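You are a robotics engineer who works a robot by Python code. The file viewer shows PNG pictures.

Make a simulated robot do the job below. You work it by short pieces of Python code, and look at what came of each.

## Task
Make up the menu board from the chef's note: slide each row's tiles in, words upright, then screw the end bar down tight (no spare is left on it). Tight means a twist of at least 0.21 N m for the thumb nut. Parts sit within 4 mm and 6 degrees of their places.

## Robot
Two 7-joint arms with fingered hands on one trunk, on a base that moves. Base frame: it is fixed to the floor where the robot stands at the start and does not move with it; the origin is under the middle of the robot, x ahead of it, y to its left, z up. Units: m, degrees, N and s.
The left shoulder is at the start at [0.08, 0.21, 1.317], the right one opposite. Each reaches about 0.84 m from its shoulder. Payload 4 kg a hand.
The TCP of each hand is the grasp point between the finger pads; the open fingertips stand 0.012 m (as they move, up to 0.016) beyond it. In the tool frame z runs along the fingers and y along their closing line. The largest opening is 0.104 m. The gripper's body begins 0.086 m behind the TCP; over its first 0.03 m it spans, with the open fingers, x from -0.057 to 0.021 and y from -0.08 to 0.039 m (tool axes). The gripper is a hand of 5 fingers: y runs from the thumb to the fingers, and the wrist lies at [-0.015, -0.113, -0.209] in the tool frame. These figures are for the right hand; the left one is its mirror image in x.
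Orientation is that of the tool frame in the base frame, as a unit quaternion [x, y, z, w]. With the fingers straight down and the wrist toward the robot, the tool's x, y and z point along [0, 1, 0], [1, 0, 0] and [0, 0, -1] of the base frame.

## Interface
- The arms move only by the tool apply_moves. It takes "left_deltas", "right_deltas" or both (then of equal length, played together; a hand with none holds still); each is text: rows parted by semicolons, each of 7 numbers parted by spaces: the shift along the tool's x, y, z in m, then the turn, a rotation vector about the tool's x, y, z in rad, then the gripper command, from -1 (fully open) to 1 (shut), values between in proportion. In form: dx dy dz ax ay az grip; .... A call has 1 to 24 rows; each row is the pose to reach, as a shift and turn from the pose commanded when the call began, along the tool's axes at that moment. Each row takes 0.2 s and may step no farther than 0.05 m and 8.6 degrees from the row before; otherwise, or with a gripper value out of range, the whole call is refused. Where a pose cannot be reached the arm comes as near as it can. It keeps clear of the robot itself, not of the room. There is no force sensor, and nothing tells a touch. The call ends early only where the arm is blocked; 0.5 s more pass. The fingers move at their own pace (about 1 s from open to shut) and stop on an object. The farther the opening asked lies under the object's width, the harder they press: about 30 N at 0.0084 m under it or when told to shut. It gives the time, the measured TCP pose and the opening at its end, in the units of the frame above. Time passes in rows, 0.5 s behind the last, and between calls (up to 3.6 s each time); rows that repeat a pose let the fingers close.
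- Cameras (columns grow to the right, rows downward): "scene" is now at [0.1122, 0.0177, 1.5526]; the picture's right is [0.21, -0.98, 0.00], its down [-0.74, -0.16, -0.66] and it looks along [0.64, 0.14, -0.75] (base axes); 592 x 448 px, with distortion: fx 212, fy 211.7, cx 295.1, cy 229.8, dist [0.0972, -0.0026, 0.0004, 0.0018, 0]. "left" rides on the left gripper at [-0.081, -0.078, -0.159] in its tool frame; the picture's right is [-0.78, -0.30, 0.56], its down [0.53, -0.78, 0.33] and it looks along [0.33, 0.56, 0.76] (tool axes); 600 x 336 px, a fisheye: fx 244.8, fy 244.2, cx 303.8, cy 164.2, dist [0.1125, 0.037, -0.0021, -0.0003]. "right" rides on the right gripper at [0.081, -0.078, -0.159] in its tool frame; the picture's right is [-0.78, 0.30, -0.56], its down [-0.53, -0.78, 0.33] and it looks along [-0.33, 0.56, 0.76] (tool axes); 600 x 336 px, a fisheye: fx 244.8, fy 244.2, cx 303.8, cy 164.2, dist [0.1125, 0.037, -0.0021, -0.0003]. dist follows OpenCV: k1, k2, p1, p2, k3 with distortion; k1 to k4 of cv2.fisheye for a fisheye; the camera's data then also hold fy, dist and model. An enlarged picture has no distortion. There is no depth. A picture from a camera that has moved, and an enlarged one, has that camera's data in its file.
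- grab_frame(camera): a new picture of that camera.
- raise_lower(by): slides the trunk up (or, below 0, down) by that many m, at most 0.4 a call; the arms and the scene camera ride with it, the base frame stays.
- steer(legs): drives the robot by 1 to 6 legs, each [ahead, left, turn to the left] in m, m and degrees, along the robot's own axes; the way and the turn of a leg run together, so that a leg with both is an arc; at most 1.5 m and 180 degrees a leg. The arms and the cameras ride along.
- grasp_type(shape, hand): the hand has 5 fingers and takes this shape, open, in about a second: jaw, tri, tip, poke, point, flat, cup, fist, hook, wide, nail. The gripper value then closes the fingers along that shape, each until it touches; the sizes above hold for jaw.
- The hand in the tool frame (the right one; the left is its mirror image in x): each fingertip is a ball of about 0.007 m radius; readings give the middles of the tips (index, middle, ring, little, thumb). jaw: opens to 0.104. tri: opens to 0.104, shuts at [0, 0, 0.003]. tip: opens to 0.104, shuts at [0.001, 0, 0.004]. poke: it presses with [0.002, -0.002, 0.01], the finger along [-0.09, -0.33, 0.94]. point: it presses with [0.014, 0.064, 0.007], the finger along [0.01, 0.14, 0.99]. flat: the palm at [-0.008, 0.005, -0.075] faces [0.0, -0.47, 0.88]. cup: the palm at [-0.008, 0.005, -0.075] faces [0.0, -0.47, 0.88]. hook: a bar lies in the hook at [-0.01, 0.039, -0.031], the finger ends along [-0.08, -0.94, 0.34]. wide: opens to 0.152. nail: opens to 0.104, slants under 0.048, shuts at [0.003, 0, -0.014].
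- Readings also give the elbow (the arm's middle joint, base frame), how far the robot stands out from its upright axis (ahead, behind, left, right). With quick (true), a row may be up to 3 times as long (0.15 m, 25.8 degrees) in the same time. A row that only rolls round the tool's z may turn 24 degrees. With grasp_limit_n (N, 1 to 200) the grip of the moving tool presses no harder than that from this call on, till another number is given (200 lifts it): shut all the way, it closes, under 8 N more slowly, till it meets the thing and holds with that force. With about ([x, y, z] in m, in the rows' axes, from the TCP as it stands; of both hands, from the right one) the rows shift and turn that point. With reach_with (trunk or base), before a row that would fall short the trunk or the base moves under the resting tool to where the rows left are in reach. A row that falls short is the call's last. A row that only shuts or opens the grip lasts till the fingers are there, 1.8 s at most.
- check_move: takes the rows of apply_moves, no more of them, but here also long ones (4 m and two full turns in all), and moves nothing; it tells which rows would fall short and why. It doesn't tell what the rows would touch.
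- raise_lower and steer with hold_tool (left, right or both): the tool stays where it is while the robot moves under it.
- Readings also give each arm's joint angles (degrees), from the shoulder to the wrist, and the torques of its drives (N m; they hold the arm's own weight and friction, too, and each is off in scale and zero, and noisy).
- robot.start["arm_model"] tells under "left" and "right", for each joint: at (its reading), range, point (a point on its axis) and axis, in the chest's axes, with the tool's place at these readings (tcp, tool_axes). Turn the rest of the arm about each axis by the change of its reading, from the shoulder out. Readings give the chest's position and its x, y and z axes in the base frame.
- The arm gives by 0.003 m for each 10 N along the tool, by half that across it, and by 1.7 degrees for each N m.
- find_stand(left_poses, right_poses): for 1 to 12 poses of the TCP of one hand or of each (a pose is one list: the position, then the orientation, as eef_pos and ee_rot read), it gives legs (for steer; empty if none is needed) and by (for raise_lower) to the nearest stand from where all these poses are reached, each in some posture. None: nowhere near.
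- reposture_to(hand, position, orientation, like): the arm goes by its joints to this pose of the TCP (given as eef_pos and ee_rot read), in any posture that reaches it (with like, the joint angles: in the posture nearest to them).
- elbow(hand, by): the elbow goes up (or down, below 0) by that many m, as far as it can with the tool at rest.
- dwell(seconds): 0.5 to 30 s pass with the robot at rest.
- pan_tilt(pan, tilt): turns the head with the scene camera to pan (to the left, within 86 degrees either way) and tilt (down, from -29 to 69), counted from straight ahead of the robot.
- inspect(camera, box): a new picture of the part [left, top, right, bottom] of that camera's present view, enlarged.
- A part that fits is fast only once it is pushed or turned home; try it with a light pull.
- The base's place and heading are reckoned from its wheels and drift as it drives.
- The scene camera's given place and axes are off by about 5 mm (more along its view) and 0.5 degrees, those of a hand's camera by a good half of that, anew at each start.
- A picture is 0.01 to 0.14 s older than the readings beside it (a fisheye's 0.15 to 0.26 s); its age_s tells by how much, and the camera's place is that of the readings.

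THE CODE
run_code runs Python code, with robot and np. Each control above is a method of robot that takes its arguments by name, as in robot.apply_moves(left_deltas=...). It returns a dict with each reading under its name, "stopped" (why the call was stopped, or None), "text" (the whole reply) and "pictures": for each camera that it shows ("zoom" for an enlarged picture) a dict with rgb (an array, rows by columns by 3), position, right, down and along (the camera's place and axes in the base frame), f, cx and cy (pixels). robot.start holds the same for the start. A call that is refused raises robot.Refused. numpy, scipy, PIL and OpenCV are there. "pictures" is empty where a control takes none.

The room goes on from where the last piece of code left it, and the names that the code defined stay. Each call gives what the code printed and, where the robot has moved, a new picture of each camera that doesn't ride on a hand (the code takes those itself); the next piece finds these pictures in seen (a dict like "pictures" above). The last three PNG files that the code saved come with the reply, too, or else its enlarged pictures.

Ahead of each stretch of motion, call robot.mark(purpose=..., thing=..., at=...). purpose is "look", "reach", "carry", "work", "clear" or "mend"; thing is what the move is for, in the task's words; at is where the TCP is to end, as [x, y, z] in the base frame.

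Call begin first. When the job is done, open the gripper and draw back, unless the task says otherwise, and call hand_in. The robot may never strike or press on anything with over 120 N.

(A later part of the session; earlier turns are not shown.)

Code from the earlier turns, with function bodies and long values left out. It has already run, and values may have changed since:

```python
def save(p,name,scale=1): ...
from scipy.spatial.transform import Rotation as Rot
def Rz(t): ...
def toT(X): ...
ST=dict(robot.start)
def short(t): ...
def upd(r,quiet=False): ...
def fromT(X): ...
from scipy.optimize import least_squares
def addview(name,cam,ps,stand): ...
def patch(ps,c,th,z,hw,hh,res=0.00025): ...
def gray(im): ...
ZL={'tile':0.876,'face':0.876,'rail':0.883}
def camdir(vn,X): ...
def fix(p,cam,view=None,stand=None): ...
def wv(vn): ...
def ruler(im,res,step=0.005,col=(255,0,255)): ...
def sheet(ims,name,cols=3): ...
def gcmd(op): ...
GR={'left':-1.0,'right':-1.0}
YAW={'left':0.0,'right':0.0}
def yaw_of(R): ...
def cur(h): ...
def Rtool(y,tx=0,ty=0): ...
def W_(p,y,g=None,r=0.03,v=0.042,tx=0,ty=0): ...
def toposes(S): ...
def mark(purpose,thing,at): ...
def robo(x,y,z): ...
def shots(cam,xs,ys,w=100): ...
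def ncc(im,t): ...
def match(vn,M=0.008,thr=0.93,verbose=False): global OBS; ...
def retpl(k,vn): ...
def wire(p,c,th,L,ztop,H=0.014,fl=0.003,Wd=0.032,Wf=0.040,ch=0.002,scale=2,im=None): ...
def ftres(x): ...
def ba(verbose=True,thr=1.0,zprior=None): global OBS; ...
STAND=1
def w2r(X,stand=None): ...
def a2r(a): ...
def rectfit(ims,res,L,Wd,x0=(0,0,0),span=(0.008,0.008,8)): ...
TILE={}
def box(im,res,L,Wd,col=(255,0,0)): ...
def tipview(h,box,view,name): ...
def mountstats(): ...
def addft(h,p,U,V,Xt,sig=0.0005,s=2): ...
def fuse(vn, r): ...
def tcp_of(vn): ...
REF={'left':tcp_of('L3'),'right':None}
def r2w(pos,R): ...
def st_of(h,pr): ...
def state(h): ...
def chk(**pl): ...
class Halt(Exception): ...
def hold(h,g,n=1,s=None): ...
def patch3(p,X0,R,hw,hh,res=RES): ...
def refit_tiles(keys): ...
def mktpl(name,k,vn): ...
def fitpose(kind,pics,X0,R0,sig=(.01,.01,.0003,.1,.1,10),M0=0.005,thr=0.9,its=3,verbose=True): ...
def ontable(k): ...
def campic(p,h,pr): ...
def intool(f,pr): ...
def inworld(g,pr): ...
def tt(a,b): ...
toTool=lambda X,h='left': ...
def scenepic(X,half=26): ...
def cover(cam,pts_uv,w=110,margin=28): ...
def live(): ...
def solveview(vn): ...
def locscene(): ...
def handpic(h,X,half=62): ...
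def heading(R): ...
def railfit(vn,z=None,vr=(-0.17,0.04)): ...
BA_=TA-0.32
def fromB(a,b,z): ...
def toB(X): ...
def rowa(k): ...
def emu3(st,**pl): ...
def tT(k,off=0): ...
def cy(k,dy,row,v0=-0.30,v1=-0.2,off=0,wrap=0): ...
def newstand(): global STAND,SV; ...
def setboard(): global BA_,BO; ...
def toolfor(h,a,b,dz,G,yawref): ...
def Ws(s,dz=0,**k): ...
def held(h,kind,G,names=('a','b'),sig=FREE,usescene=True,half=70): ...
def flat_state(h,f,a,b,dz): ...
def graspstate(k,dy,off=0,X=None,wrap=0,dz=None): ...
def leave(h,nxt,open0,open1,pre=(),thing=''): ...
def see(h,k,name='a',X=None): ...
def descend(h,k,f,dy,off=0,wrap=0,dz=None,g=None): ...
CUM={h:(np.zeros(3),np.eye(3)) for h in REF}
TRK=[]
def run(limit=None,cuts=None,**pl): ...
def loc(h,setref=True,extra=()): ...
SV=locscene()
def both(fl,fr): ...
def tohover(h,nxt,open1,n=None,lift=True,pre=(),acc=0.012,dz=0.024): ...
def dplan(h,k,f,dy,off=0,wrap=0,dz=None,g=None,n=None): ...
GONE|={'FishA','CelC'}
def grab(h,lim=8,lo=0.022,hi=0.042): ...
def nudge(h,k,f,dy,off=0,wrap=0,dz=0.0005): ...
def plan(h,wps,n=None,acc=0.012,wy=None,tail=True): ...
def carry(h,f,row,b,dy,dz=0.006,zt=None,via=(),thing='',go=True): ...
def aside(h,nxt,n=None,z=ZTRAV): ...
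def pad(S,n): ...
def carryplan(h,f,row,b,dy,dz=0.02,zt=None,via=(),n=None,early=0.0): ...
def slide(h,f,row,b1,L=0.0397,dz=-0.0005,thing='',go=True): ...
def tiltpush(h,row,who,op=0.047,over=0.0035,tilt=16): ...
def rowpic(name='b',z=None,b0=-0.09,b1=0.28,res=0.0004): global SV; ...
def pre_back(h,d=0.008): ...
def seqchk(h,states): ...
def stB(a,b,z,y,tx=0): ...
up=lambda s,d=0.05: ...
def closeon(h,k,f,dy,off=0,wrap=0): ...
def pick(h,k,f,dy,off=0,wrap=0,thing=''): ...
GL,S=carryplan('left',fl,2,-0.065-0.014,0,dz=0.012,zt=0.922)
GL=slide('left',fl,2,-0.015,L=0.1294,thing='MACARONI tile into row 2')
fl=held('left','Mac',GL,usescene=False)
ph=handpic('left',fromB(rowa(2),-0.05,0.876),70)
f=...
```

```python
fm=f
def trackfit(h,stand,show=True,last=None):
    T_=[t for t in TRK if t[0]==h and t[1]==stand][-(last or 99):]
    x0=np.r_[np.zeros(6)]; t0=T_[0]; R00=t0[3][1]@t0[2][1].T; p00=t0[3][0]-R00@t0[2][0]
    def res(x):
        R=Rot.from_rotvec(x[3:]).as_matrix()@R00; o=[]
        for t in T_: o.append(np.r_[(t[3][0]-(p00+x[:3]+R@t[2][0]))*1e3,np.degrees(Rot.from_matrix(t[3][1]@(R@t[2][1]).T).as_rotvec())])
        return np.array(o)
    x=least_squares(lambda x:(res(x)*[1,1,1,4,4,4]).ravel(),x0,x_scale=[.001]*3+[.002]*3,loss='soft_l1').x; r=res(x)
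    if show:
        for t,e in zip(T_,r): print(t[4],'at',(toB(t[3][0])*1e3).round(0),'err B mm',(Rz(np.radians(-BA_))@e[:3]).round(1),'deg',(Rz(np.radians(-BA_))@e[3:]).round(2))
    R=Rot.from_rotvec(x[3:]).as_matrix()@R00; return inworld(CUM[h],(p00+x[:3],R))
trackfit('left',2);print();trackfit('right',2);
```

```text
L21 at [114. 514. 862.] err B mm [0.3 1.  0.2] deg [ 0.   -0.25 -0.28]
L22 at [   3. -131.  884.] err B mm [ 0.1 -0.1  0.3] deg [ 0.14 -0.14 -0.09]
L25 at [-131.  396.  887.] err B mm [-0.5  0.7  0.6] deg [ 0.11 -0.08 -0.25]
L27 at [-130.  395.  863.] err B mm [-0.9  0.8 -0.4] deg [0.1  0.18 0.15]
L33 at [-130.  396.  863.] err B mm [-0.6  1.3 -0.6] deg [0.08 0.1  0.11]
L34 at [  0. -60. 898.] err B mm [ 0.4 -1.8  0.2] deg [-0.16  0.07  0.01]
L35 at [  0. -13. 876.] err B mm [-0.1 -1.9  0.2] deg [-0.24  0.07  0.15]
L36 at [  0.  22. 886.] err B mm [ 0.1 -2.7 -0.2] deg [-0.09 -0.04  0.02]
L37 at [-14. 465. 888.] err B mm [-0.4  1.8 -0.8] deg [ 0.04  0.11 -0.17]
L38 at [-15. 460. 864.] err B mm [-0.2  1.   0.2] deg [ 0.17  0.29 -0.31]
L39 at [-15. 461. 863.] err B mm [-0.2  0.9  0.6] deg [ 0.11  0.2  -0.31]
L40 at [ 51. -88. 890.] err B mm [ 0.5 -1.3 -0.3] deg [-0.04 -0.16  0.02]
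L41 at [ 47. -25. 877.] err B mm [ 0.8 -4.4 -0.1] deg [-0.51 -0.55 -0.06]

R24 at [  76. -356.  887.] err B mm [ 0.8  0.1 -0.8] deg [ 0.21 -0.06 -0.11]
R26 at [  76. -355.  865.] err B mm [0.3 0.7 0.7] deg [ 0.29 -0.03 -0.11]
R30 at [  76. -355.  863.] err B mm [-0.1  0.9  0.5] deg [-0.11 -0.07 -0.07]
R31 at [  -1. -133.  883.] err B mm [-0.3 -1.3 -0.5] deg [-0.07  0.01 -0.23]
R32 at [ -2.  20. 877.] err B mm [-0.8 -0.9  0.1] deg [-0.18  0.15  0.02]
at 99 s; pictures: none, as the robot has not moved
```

```python
loc('right')
save(robot.grab_frame(camera='right')['pictures']['right'],'a.png',2)
pr_=handpic('right',fromB(-0.095,0.0,0.868),30);save(pr_,'b.png',2)
pr2=handpic('right',fromB(0.04,0.0,0.868),25);save(pr2,'c.png',2)
```

```text
R42 9 matches
R42 n 9 med 0.06 seen-ref mm [ 1.6 -0.7 -2.8] deg [ 0.31 -0.14  0.43] T [ 0.5695 -0.5213  0.9152]
at 99 s; pictures: a.png, b.png, c.png
```

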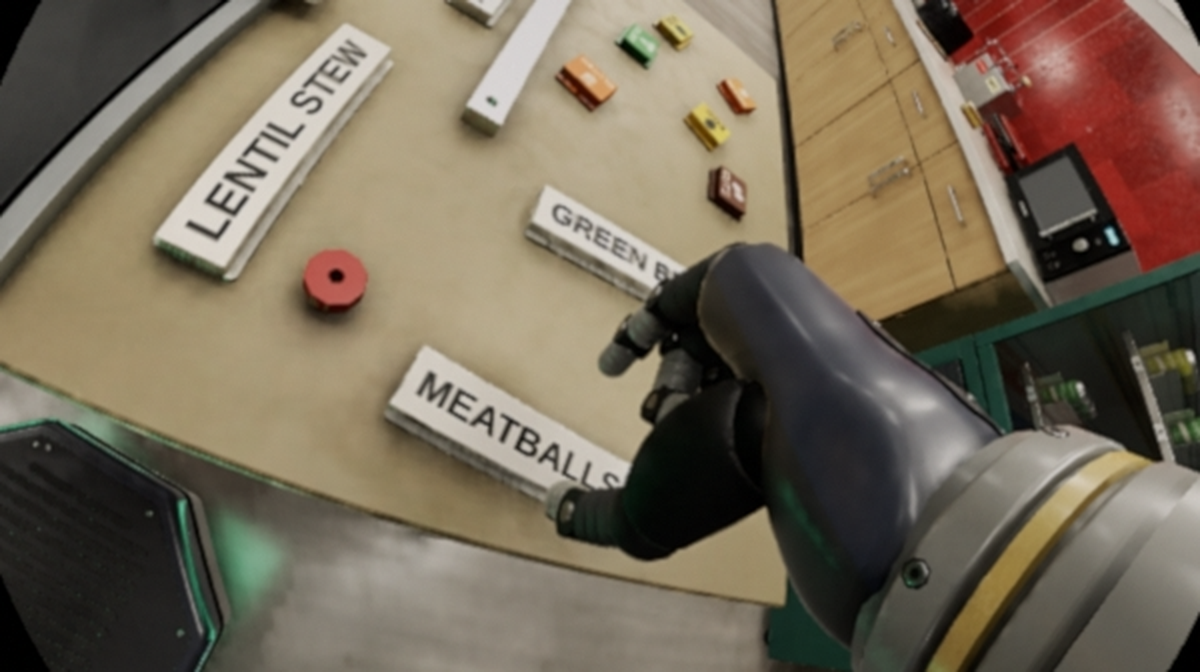

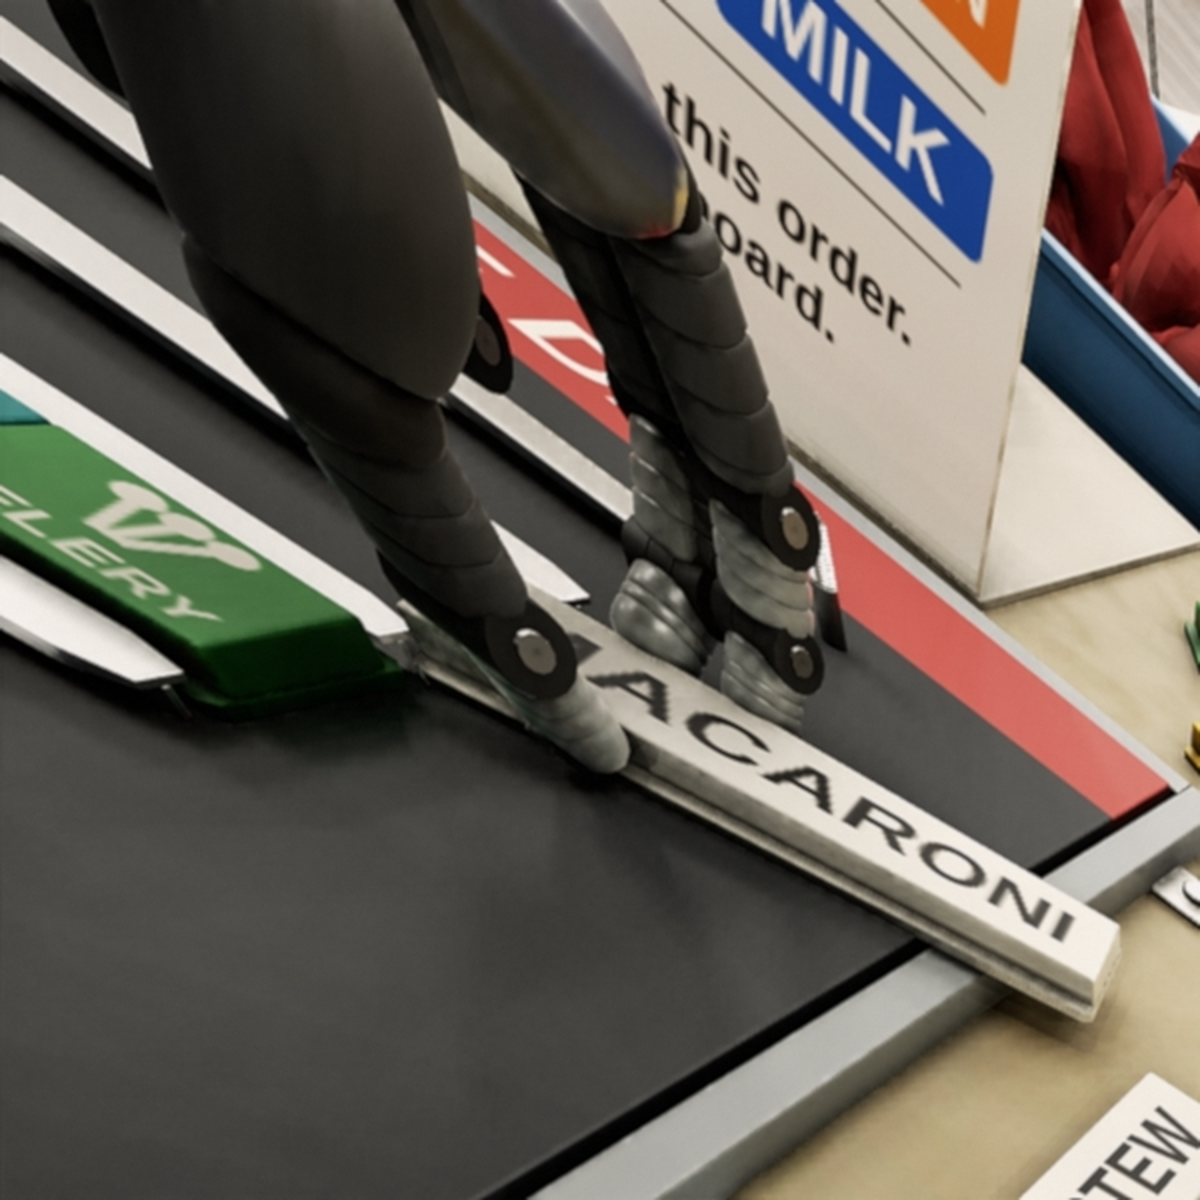

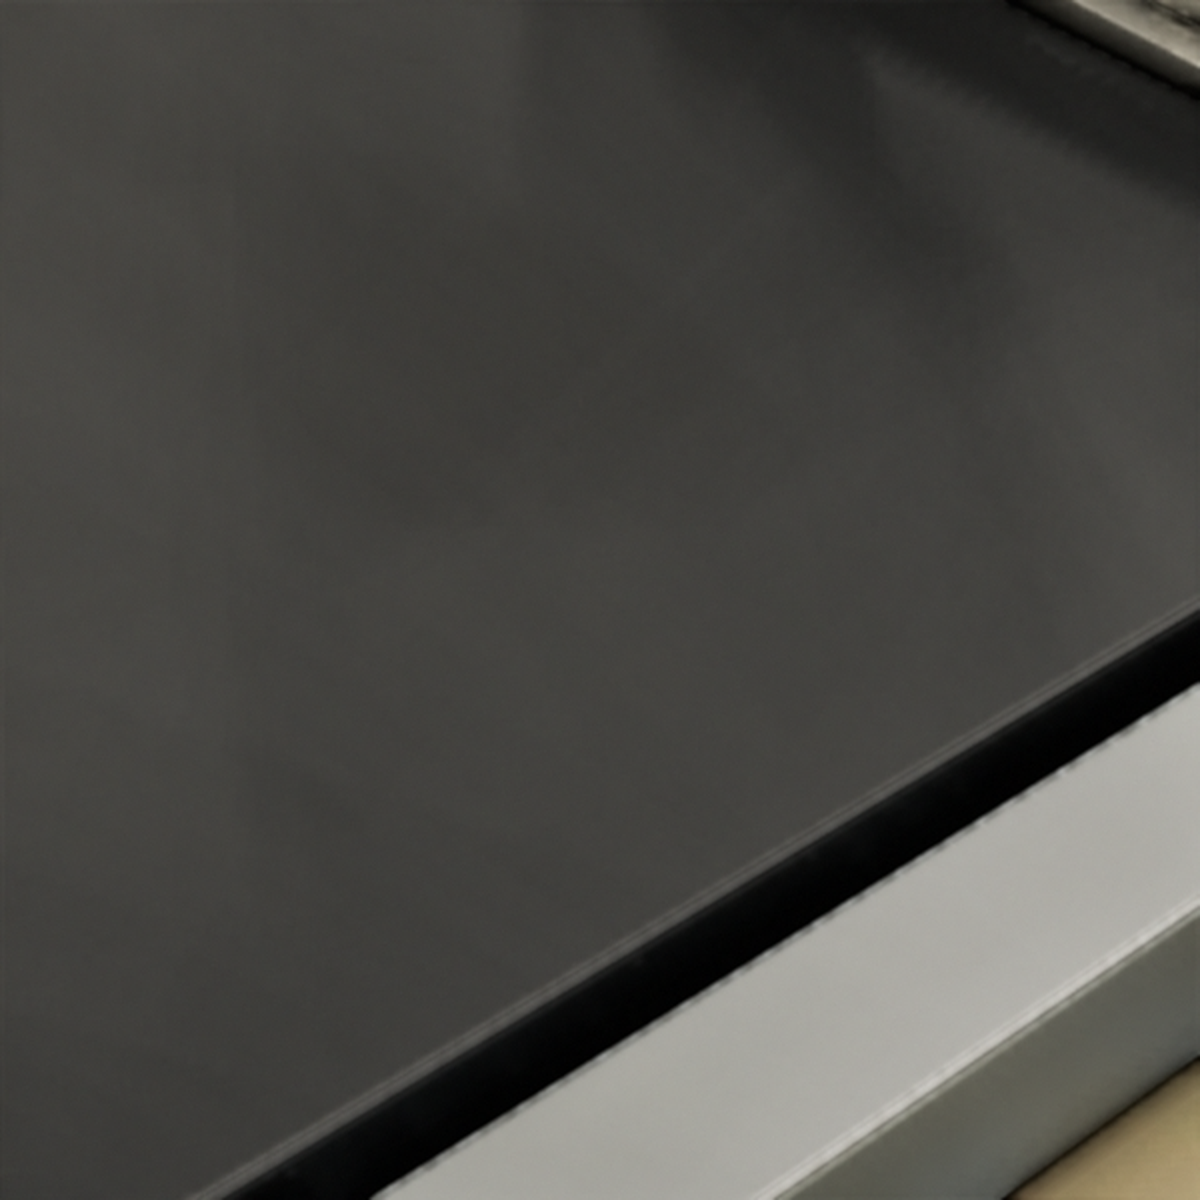

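```python
def fixcmd(h):
    # take the commanded orientation from the fit over all sightings: long moves then land better
    if len([t for t in TRK if t[0]==h and t[1]==STAND])>=3: return trackfit(h,STAND,False,last=12)
    return REF[h]
TRK[:]=[t for t in TRK if t[4]!='L41']
REF['left']=fixcmd('left'); REF['left']=(REF['left'][0]+Rz(np.radians(BA_))@np.array([0.0003,-0.0017,0]),REF['left'][1])
ZB=ZL['face']+0.012
fm=(np.r_[fm[0][:2],ZB],Rz(np.radians(heading(fm[1]))))
sg=np.r_[fm[0]-fm[1][:,1]*0.025+[0,0,0.0004],heading(fm[1]),0,0,0]
s1=np.r_[fm[0]+fm[1][:,1]*0.015+[0,0,0.002],heading(fm[1])-3,0,0,0]
o=hold('left',gcmd(0.050)); GR['left']=gcmd(0.050)
S=np.vstack([o,plan('left',[Ws(s1,r=0.008,v=0.02),Ws(sg,0.002,r=0.004,v=0.02),Ws(sg,v=0.008)])]); GR['left']=1.0
t=chk(left=S);print(len(S),t);print(np.c_[[toB(q[:3]) for q in S],S[:,3:5]].round(4))
if 'every' in t:
    mark('mend','MACARONI tile (caught on the rail end)',sg[:3]);run(left=S)
    loc('left');ph=handpic('left',REF['left'][0],75);save(ph,'a.png',2)
    fm=fitpose('Mac',[ph],*fm,sig=(.01,.01,.0004,.1,.1,10));print(toB(fm[0])*1e3,heading(fm[1])-BA_,intool(fm,REF['left']))
```

```text
8 every row is in reach
[[ 0.0464 -0.0226  0.8773 19.5135 -0.5691]
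 [ 0.0473 -0.0262  0.8774 21.1008 -0.4772]
 [ 0.0493 -0.0346  0.8778 24.7713 -0.2647]
 [ 0.0516 -0.0444  0.8782 28.7472 -0.0389]
 [ 0.0561 -0.0637  0.8785 30.7876  0.    ]
 [ 0.0596 -0.0788  0.8786 31.9467  0.    ]
 [ 0.0607 -0.0835  0.8768 32.3135  0.    ]
 [ 0.0608 -0.084   0.8767 32.3454  0.    ]]
left t=101.5 rows 8 read-cmd mm [-1.1  1.6 -1. ] deg [ 0.1  -0.26  0.01] open 0.0496 q [-12  49 -64  63   5 -88  88] chest z 1.2771
L43 8 matches
L43 n 8 med 0.04 seen-ref mm [-0.3  1.9 -0.2] deg [ 0.05 -0.27  0.23] T [ 0.7711 -0.269   0.8765]
Mac wins [53] med err mm 0.06 shift mm [-0.4   0.49 -0.3 ] turn [-0.04 -0.05 -0.48]
[ 54.638  -59.206  875.9691] 12.550562080775645 (array([ 0.0238, -0.0012,  0.0006]), array([[-0.0091,  0.9999,  0.0048],
       [ 1.    ,  0.0091,  0.0039],
       [ 0.0038,  0.0048, -1.    ]]))
at 101 s; pictures: scene, a.png
```

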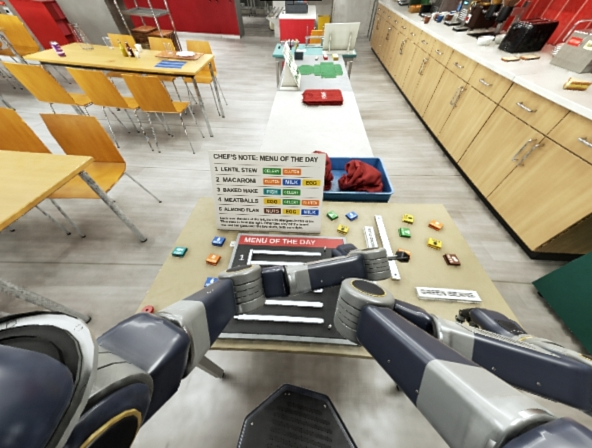

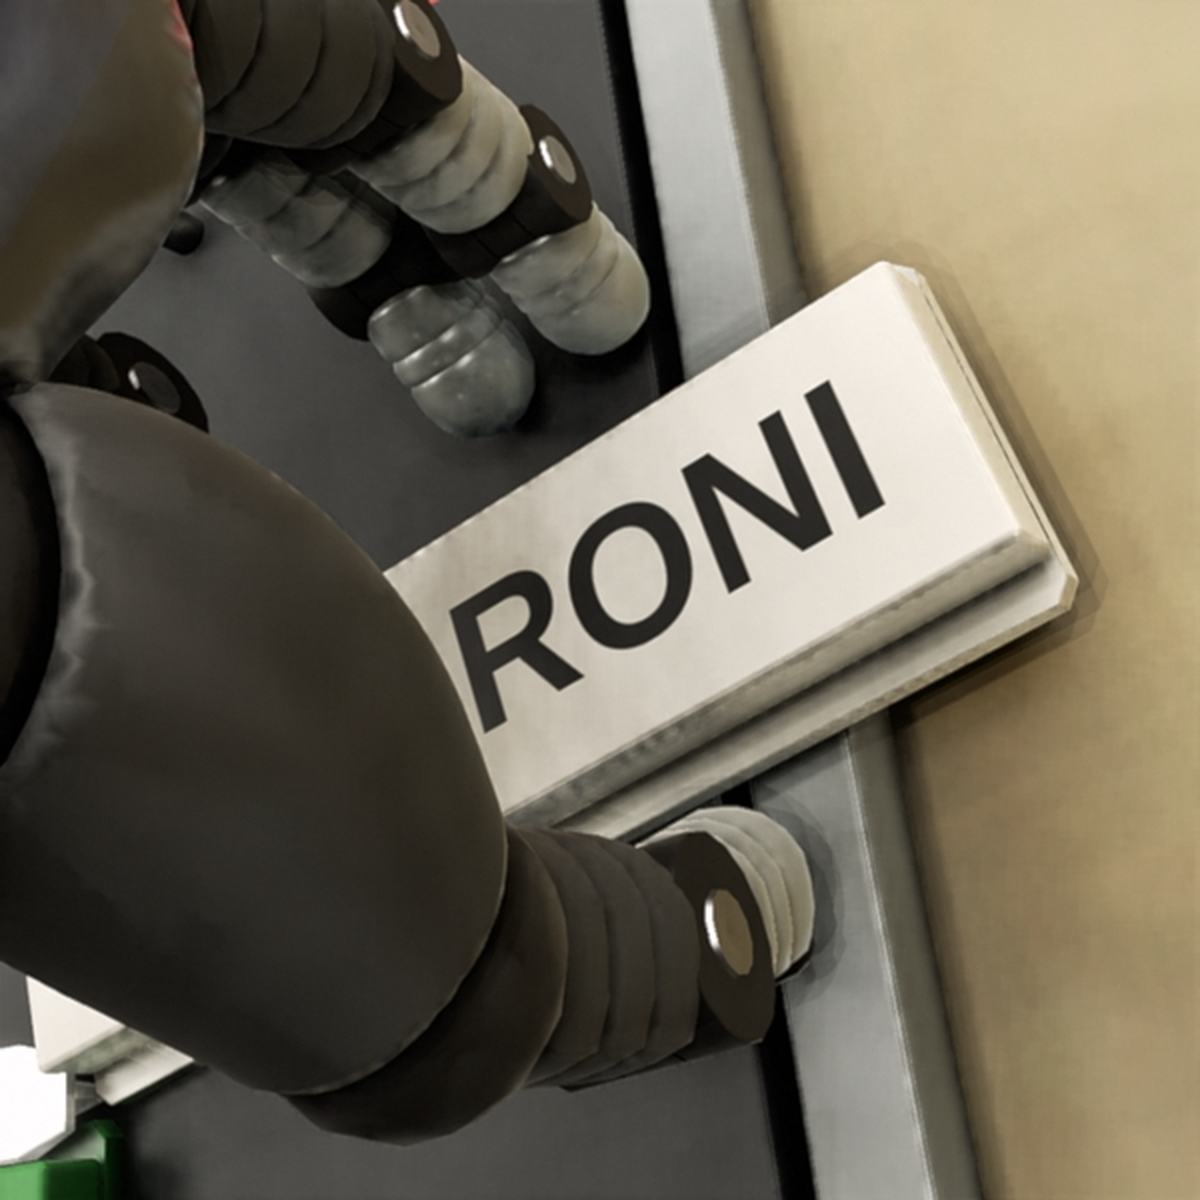

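```python
grab('left',8,0.023,0.032)
fm=held('left','Mac',intool(fm,REF['left']),usescene=False,names=None)
s0=state('left'); s0[:3]+=-fm[1][:,1]*0.008+[0,0,0.0008]
s1=flat_state('left',fm,rowa(2),-0.0647-0.005,0.0005)
S=plan('left',[Ws(s0,r=0.004,v=0.01),Ws(s1,v=0.02)],acc=0.008);t=chk(left=S);print(len(S),t);assert 'every' in t
GL=intool(fm,REF['left']);mark('mend','MACARONI tile (square it to row 2)',s1[:3]);run(left=S)
fm=held('left','Mac',GL,usescene=False,half=80)
save(handpic('right',fromB(-0.095,0.0,0.868),30),'b.png',2)
```

```text
left t=102.8 rows 1 read-cmd mm [-0.8 -0.4 -0.4] deg [ 0.05 -0.09 -0.17] open 0.0296 q [-12  49 -64  63   5 -88  88] chest z 1.2771
[-0.0097, 0.017, 0.0041] [0.0005, -0.028, 0.0023]
L44 8 matches
L44 n 8 med 0.05 seen-ref mm [ 0.  -0.6  0.1] deg [-0.08 -0.03 -0.12] T [ 0.7709 -0.2695  0.8765]
Mac wins [48] med err mm 0.05 shift mm [-1.13  0.3  -0.07] turn [-0.25 -0.71 -0.58]
  board mm [ 53.3 -59.7  -0.3] rot [-0.33 -0.83 11.89] in tool [24.1 -2.3  0.6]
7 every row is in reach
left t=104.4 rows 7 read-cmd mm [-2.7 -0.  -0.2] deg [ 0.03  0.3  -0.11] open 0.0254 q [ -8  48 -68  68   7 -83  80] chest z 1.2767
L45 6 matches
L45 n 6 med 0.05 seen-ref mm [-0.5 -0.  -0.3] deg [ 0.12  0.25 -0.13] T [ 0.7582 -0.2804  0.8769]
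Mac wins [48] med err mm 0.05 shift mm [0.74 0.21 0.18] turn [ 1.58  0.71 -1.82]
  board mm [ 46.3 -69.4   0.2] rot [ 1.04  0.16 -1.7 ] in tool [24.3 -1.5  0.5]
at 104 s; pictures: scene, a.png, b.png
```

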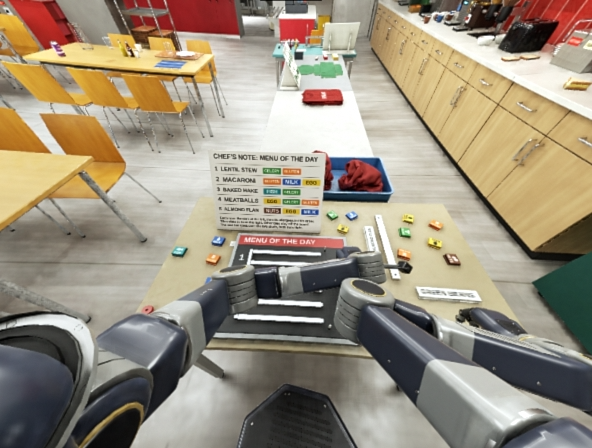

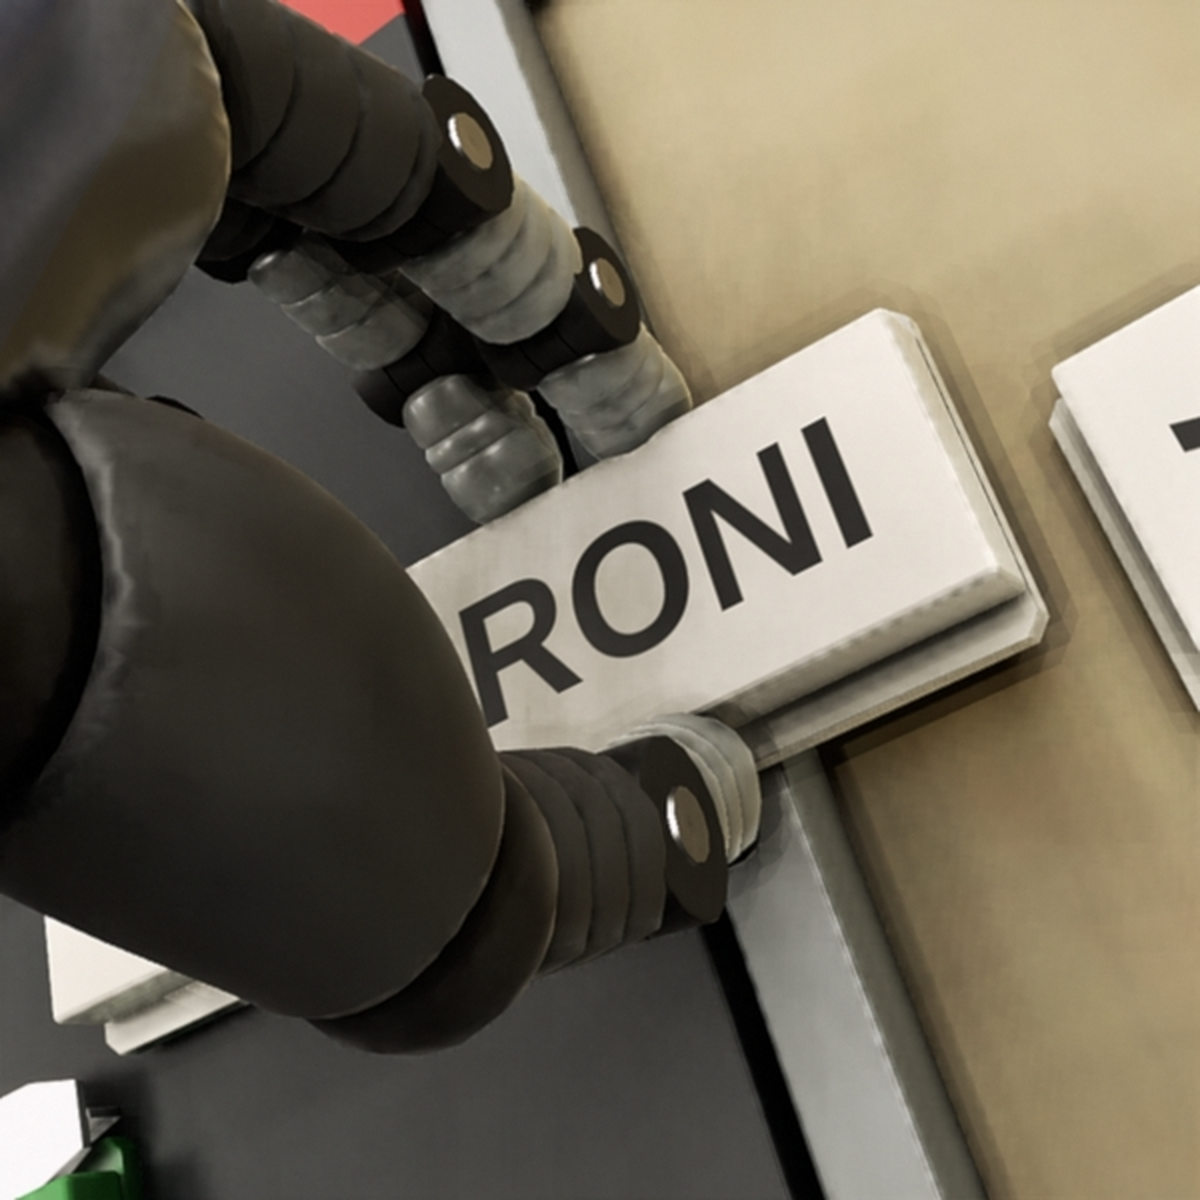

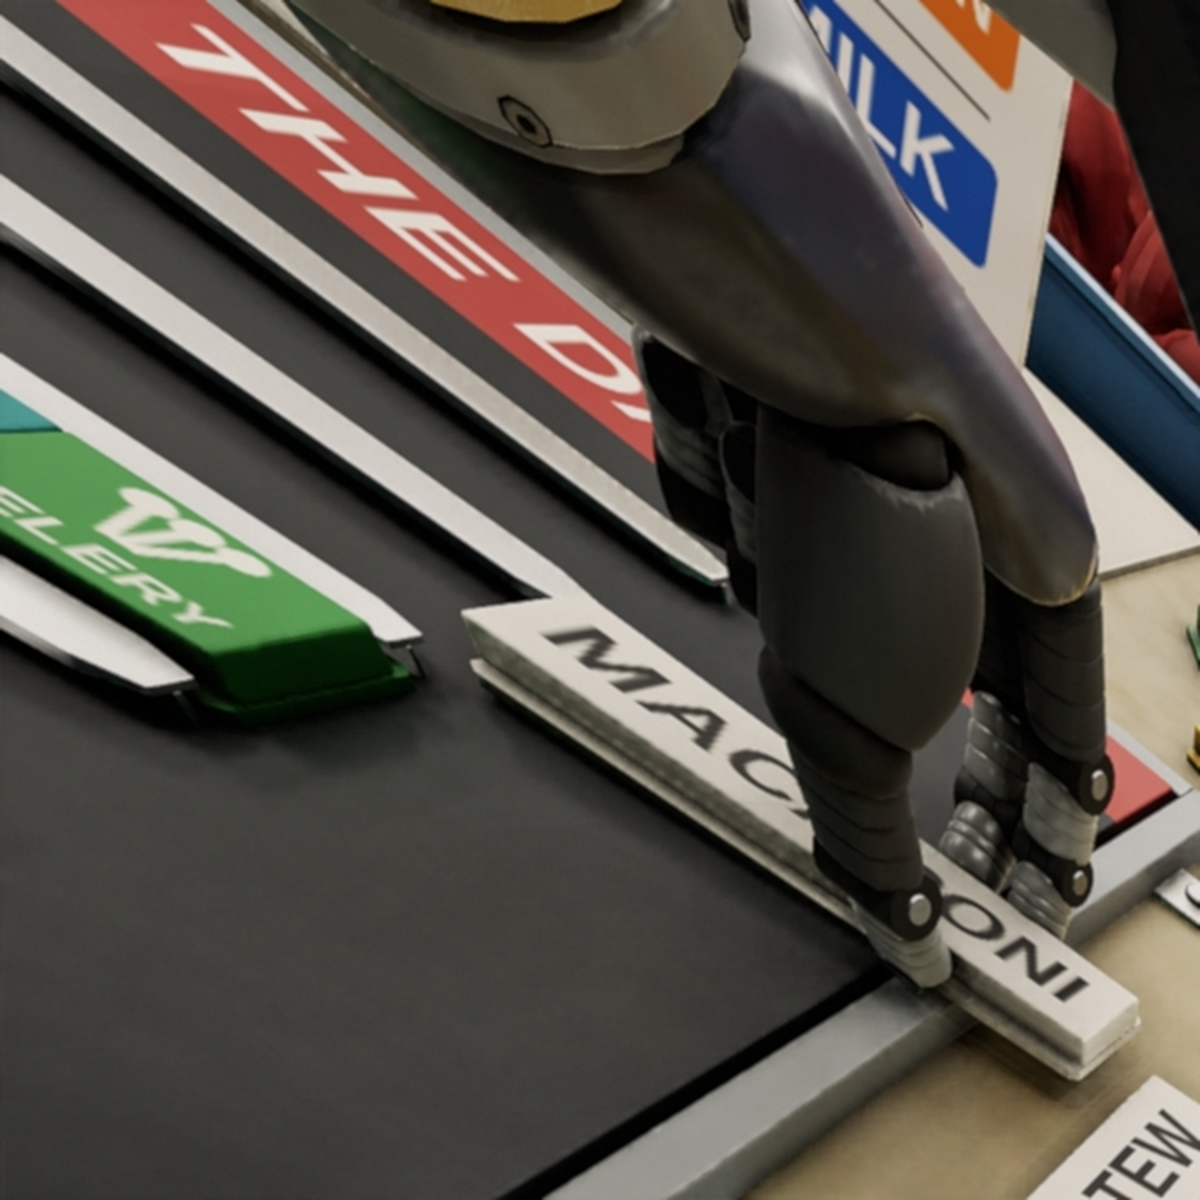

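```python
GL=intool(fm,REF['left']); y=state('left')[3]
s0=toolfor('left',rowa(2),-0.0690,0.0003,GL,y); s1=toolfor('left',rowa(2),-0.0647+0.015,0.0001,GL,y); print(state('left'),s0,sep='\n')
S=plan('left',[Ws(s0,r=0.001,v=0.006),Ws(s1,v=0.006)],acc=0.006);t=chk(left=S);print(len(S),t);assert 'every' in t
mark('work','MACARONI tile into row 2',s1[:3]);run(left=S)
fm=held('left','Mac',GL,usescene=False,half=80)
save(handpic('right',fromB(-0.095,0.0,0.868),30),'b.png',2)
```

```text
[ 0.8083 -0.0098  0.8769 20.54   -0.044  -0.0238  1.    ]
[ 0.8087 -0.0093  0.8775 22.2409 -0.1692 -1.067   1.    ]
7 every row is in reach
left t=106.0 rows 7 read-cmd mm [-2.2  0.3  0.9] deg [-0.3   0.32  0.27] open 0.0254 q [ -4  45 -68  73   5 -84  79] chest z 1.2767
L46 6 matches
L46 n 6 med 0.04 seen-ref mm [ 0.8 -0.3  0.5] deg [-0.4   0.26  0.26] T [ 0.7595 -0.2612  0.8777]
Mac wins [48] med err mm 0.05 shift mm [-0.19 -0.08 -0.23] turn [-0.57  0.11  0.14]
  board mm [ 46.7 -50.3   0.4] rot [-0.33  0.38 -0.26] in tool [24.2 -1.7  0.7]
at 106 s; pictures: scene, a.png, b.png
```

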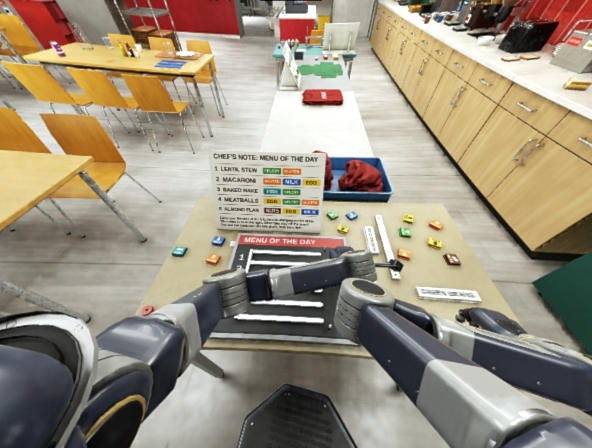

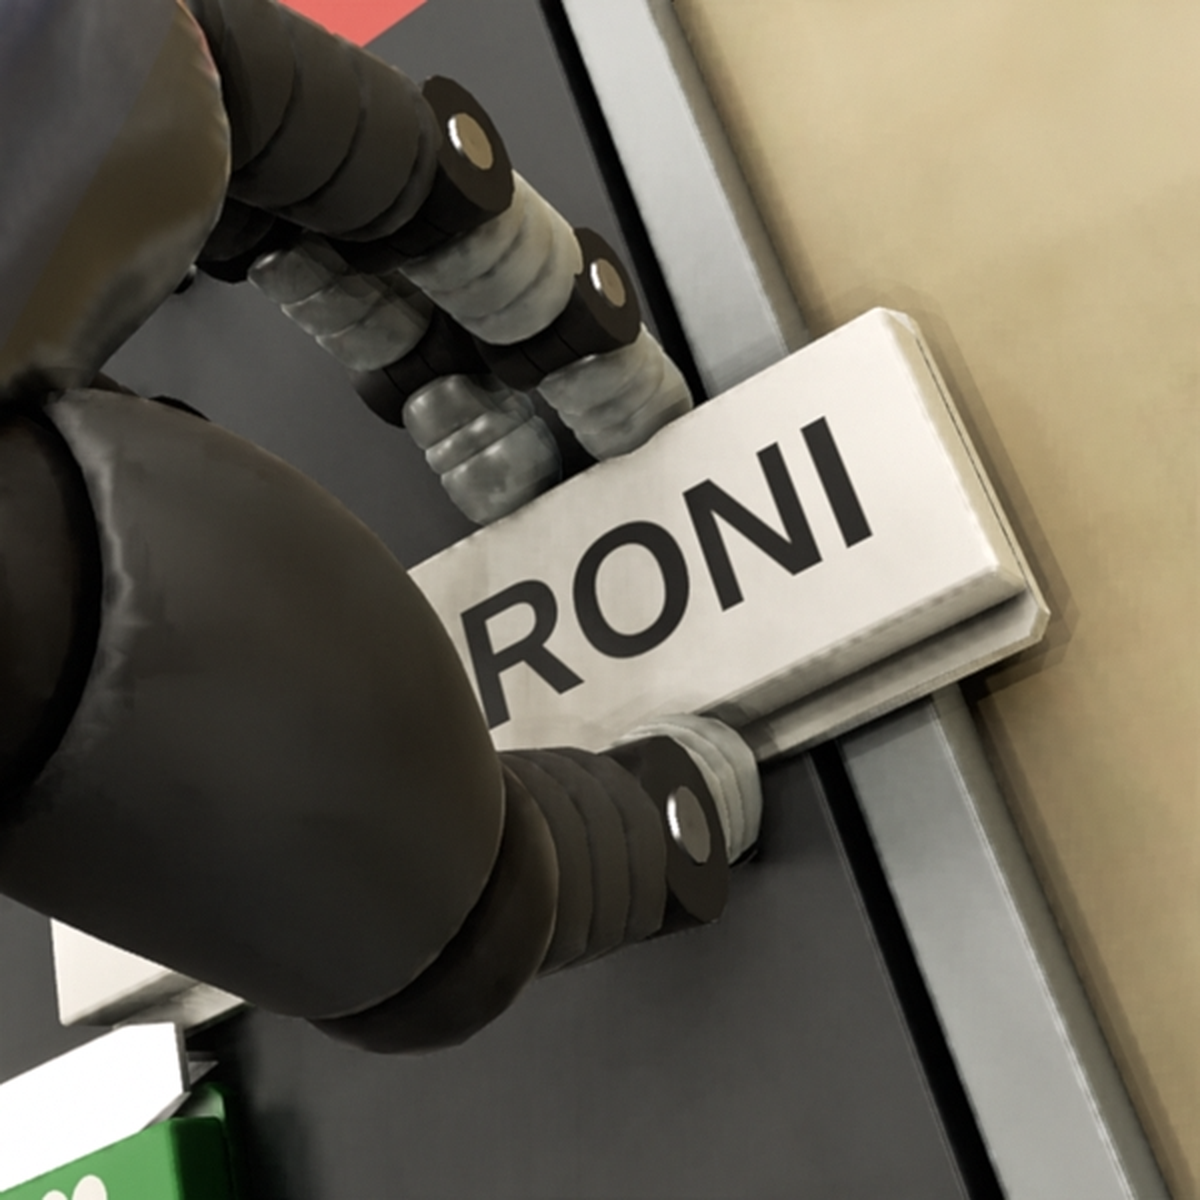

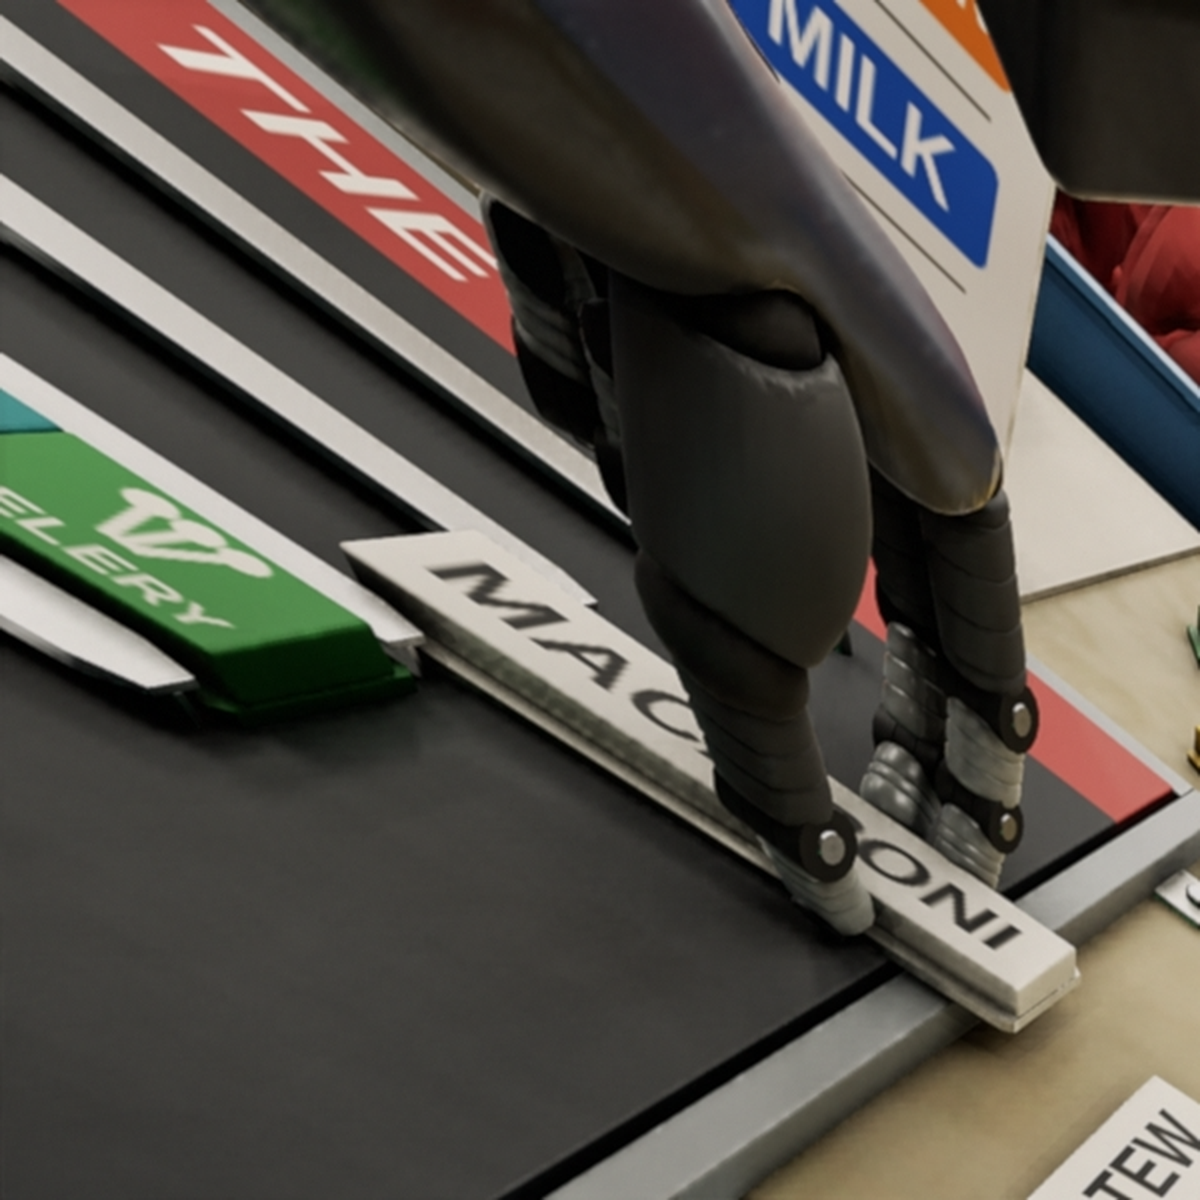

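```python
print(GONE, GR, YAW, STAND, SV)
print({k:(np.round(toT(np.r_[t['c'],0.86])[:2],4),round(t['th'],1)) for k,t in TILE.items()})
```

```text
{'Hake', 'CelC', 'FishA', 'Mac'} {'left': 1.0, 'right': 0.07692307692307687} {'left': np.float64(22.240862822011323), 'right': np.float64(10.720795390712667)} 2 S23
{'MilkB': (array([0.8809, 0.2075]), np.float64(10.8)), 'GluC': (array([0.7981, 0.2028]), np.float64(6.4)), 'MilkC': (array([0.706, 0.178]), np.float64(16.1)), 'FishB': (array([0.8276, 0.3332]), np.float64(14.2)), 'CelC': (array([0.5829, 0.2093]), np.float64(185.9)), 'Mac': (array([0.7048, 0.274 ]), np.float64(-70.5)), 'Hake': (array([1.0357, 0.3322]), np.float64(-69.6)), 'CelA': (array([ 1.0413, -0.2449]), np.float64(145.7)), 'MilkA': (array([ 1.0417, -0.3269]), np.float64(51.7)), 'EggA': (array([ 0.9639, -0.2826]), np.float64(175.5)), 'FishA': (array([ 0.784 , -0.5416]), np.float64(-87.9)), 'Nuts': (array([ 0.8371, -0.6404]), np.float64(-70.7)), 'Beans': (array([ 0.706 , -0.5686]), np.float64(19.3)), 'Meat': (array([ 0.5688, -0.5161]), np.float64(10.7)), 'Lentil': (array([ 0.6741, -0.3469]), np.float64(109.3)), 'Flan': (array([ 0.9125, -0.3847]), np.float64(109.1)), 'EggB': (array([ 1.0325, -0.5559]), np.float64(-91.5)), 'CelB': (array([ 0.9553, -0.5212]), np.float64(-78.7)), 'GluA': (array([ 1.0013, -0.6494]), np.float64(-22.4)), 'EggC': (array([ 0.907 , -0.6106]), np.float64(174.6)), 'GluB': (array([ 0.8512, -0.4878]), np.float64(180.8))}
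at 106 s; pictures: none, as the robot has not moved
```

```python
h='left'
print(toB(REF[h][0]), toB(fm[0]), state(h))
s1=flat_state(h,fm,rowa(2),0.002,-0.0005); s0=state(h)
print((s1-s0).round(4))
S=plan(h,[Ws(s1,v=0.014)],acc=0.008); t=chk(left=S); print(len(S),t)
assert 'every' in t
G=intool(fm,REF[h]); mark('work','MACARONI tile',S[-1][:3]); run(left=S)
fm=held(h,'Mac',G,usescene=False); print(toB(REF[h][0]),ST['left_opening'])
```

```text
[ 0.0495 -0.0744  0.8777] [ 0.0467 -0.0503  0.8767] [ 0.8031  0.0087  0.8777 21.8373  0.0901 -0.8117  1.    ]
[-0.0178  0.0492 -0.0011  0.2619  0.      0.      0.    ]
6 every row is in reach
left t=107.5 rows 6 read-cmd mm [-1.1  1.8  1.5] deg [ 0.16 -0.25 -0.05] open 0.0255 q [  8  40 -72  82   2 -84  76] chest z 1.2768
L47 5 matches
L47 n 5 med 0.12 seen-ref mm [-0.1 -0.5 -0.5] deg [ 0.18 -0.49 -0.25] T [ 0.7589 -0.2094  0.8761]
Mac wins [48] med err mm 0.05 shift mm [ 0.12 -0.07  0.12] turn [ 0.02 -0.31 -0.35]
  board mm [45.8  1.5 -1.2] rot [-0.53 -0.43 -0.17] in tool [24.1 -1.6  0.6]
[ 0.0487 -0.0225  0.8761] 0.0255
at 108 s; pictures: scene, a.png
```

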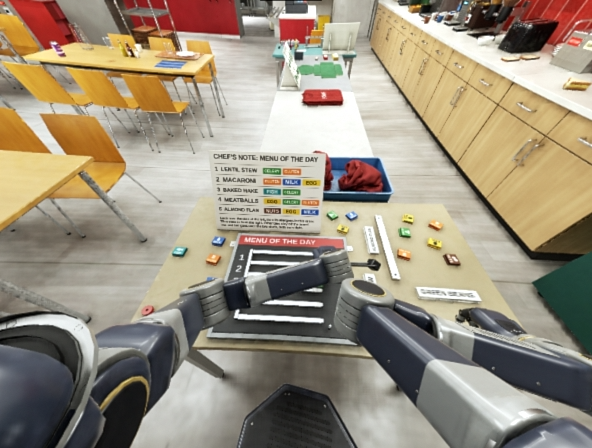

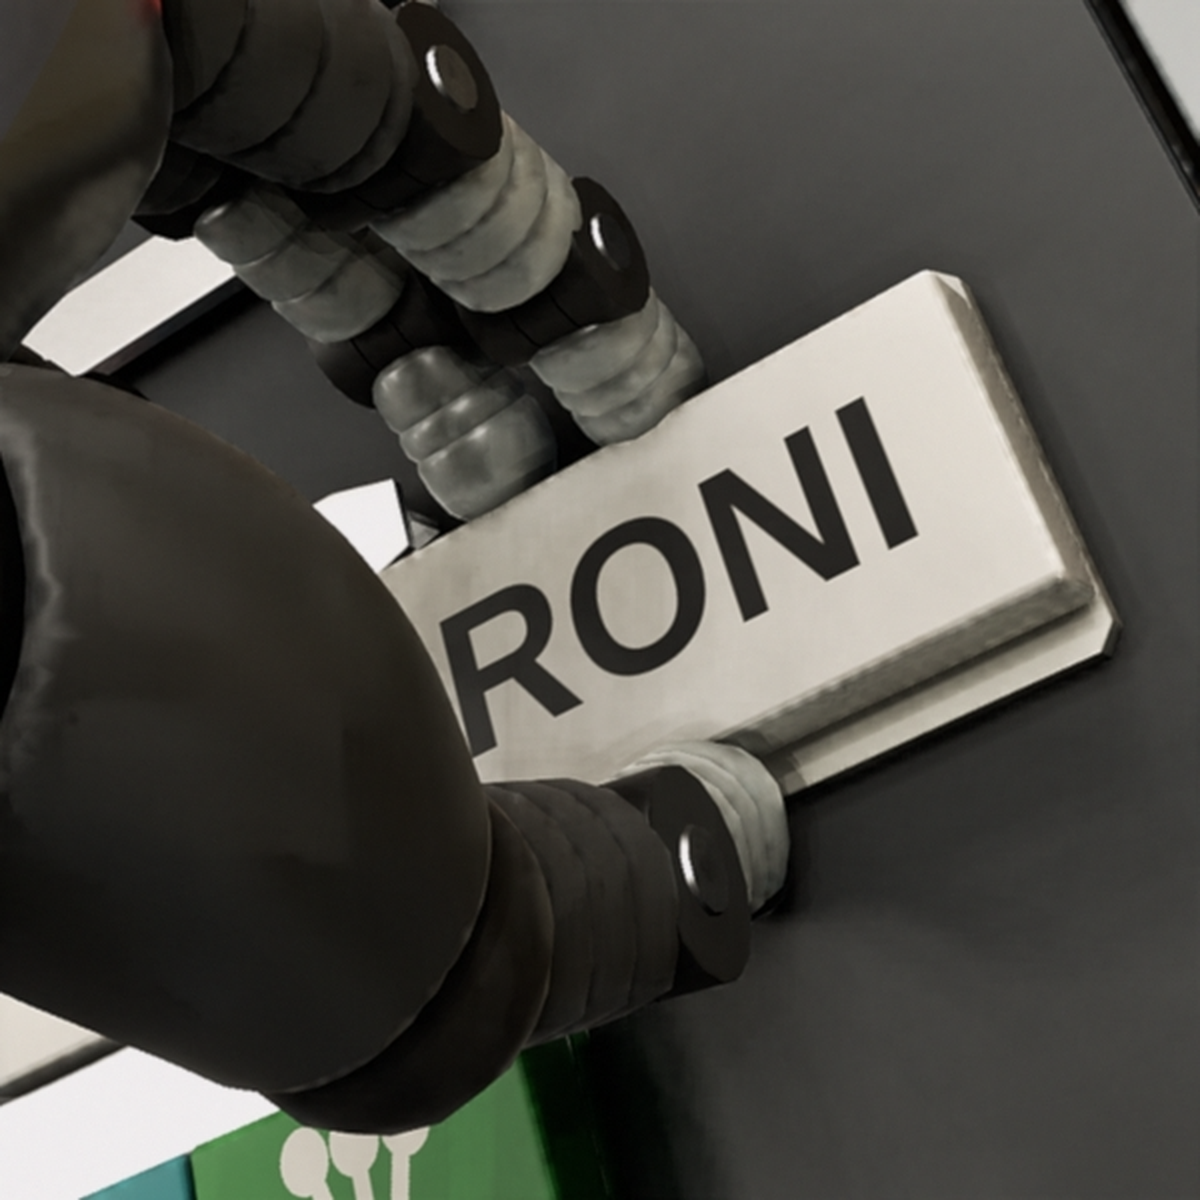

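```python
h='left'
REF[h]=(REF[h][0],fixcmd(h)[1])
nxt=graspstate('GluC',-90)
S=leave(h,nxt,0.042,0.056); t=chk(left=S); print(len(S),t); print(S.round(3))
```

```text
20 every row is in reach
[[  0.785   0.057   0.876  22.424  -0.168  -1.073   0.192]
 [  0.785   0.057   0.884  22.424  -0.136  -0.874   0.192]
 [  0.785   0.059   0.903  21.895  -0.059  -0.381   0.191]
 [  0.78    0.076   0.918  17.539  -0.001  -0.007   0.18 ]
 [  0.775   0.098   0.918  11.684   0.      0.      0.165]
 [  0.767   0.128   0.918   3.797   0.      0.      0.145]
 [  0.759   0.159   0.918  -4.475   0.      0.      0.124]
 [  0.752   0.19    0.918 -12.747   0.      0.      0.103]
 [  0.744   0.222   0.918 -21.019   0.      0.      0.082]
 [  0.736   0.253   0.918 -29.291   0.      0.      0.061]
 [  0.728   0.284   0.918 -37.562   0.      0.      0.04 ]
 [  0.72    0.316   0.918 -45.834   0.      0.      0.019]
 [  0.712   0.347   0.918 -54.106   0.      0.     -0.002]
 [  0.704   0.378   0.918 -62.378   0.      0.     -0.023]
 [  0.696   0.409   0.918 -70.557   0.      0.     -0.044]
 [  0.69    0.434   0.918 -77.001   0.      0.     -0.06 ]
 [  0.685   0.453   0.912 -81.984   0.      0.     -0.073]
 [  0.684   0.459   0.894 -83.601   0.      0.     -0.077]
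 [  0.684   0.459   0.887 -83.607   0.      0.     -0.077]
 [  0.684   0.459   0.887 -83.607   0.      0.     -0.077]]
at 108 s; pictures: scene
```

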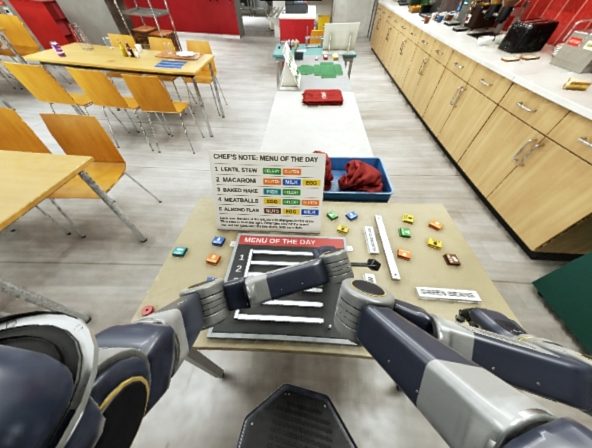

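```python
mark('reach','GLUTEN tile',nxt[:3]); run(left=S)
fg=see('left','GluC')
p=robot.grab_frame(camera='left')['pictures']['left']; save(p,'b.png',2)
```

```text
left t=113.5 rows 20 read-cmd mm [-0.2  0.6 -0.1] deg [ 0.12 -0.22 -0.13] open 0.0552 q [  58   64  -77   41   98  -93 -113] chest z 1.2771
L48 17 matches
L48 n 15 med 0.12 seen-ref mm [ 0.9  0.6 -0.6] deg [ 0.17 -0.27 -0.18] T [0.7991 0.203  0.886 ]
Glu wins [29] med err mm 0.01 shift mm [ 0.55 -0.36  0.14] turn [-0.   -0.   -0.01]
  in tool [-0.4  0.7 23.6]
at 113 s; pictures: scene, a.png, b.png
```

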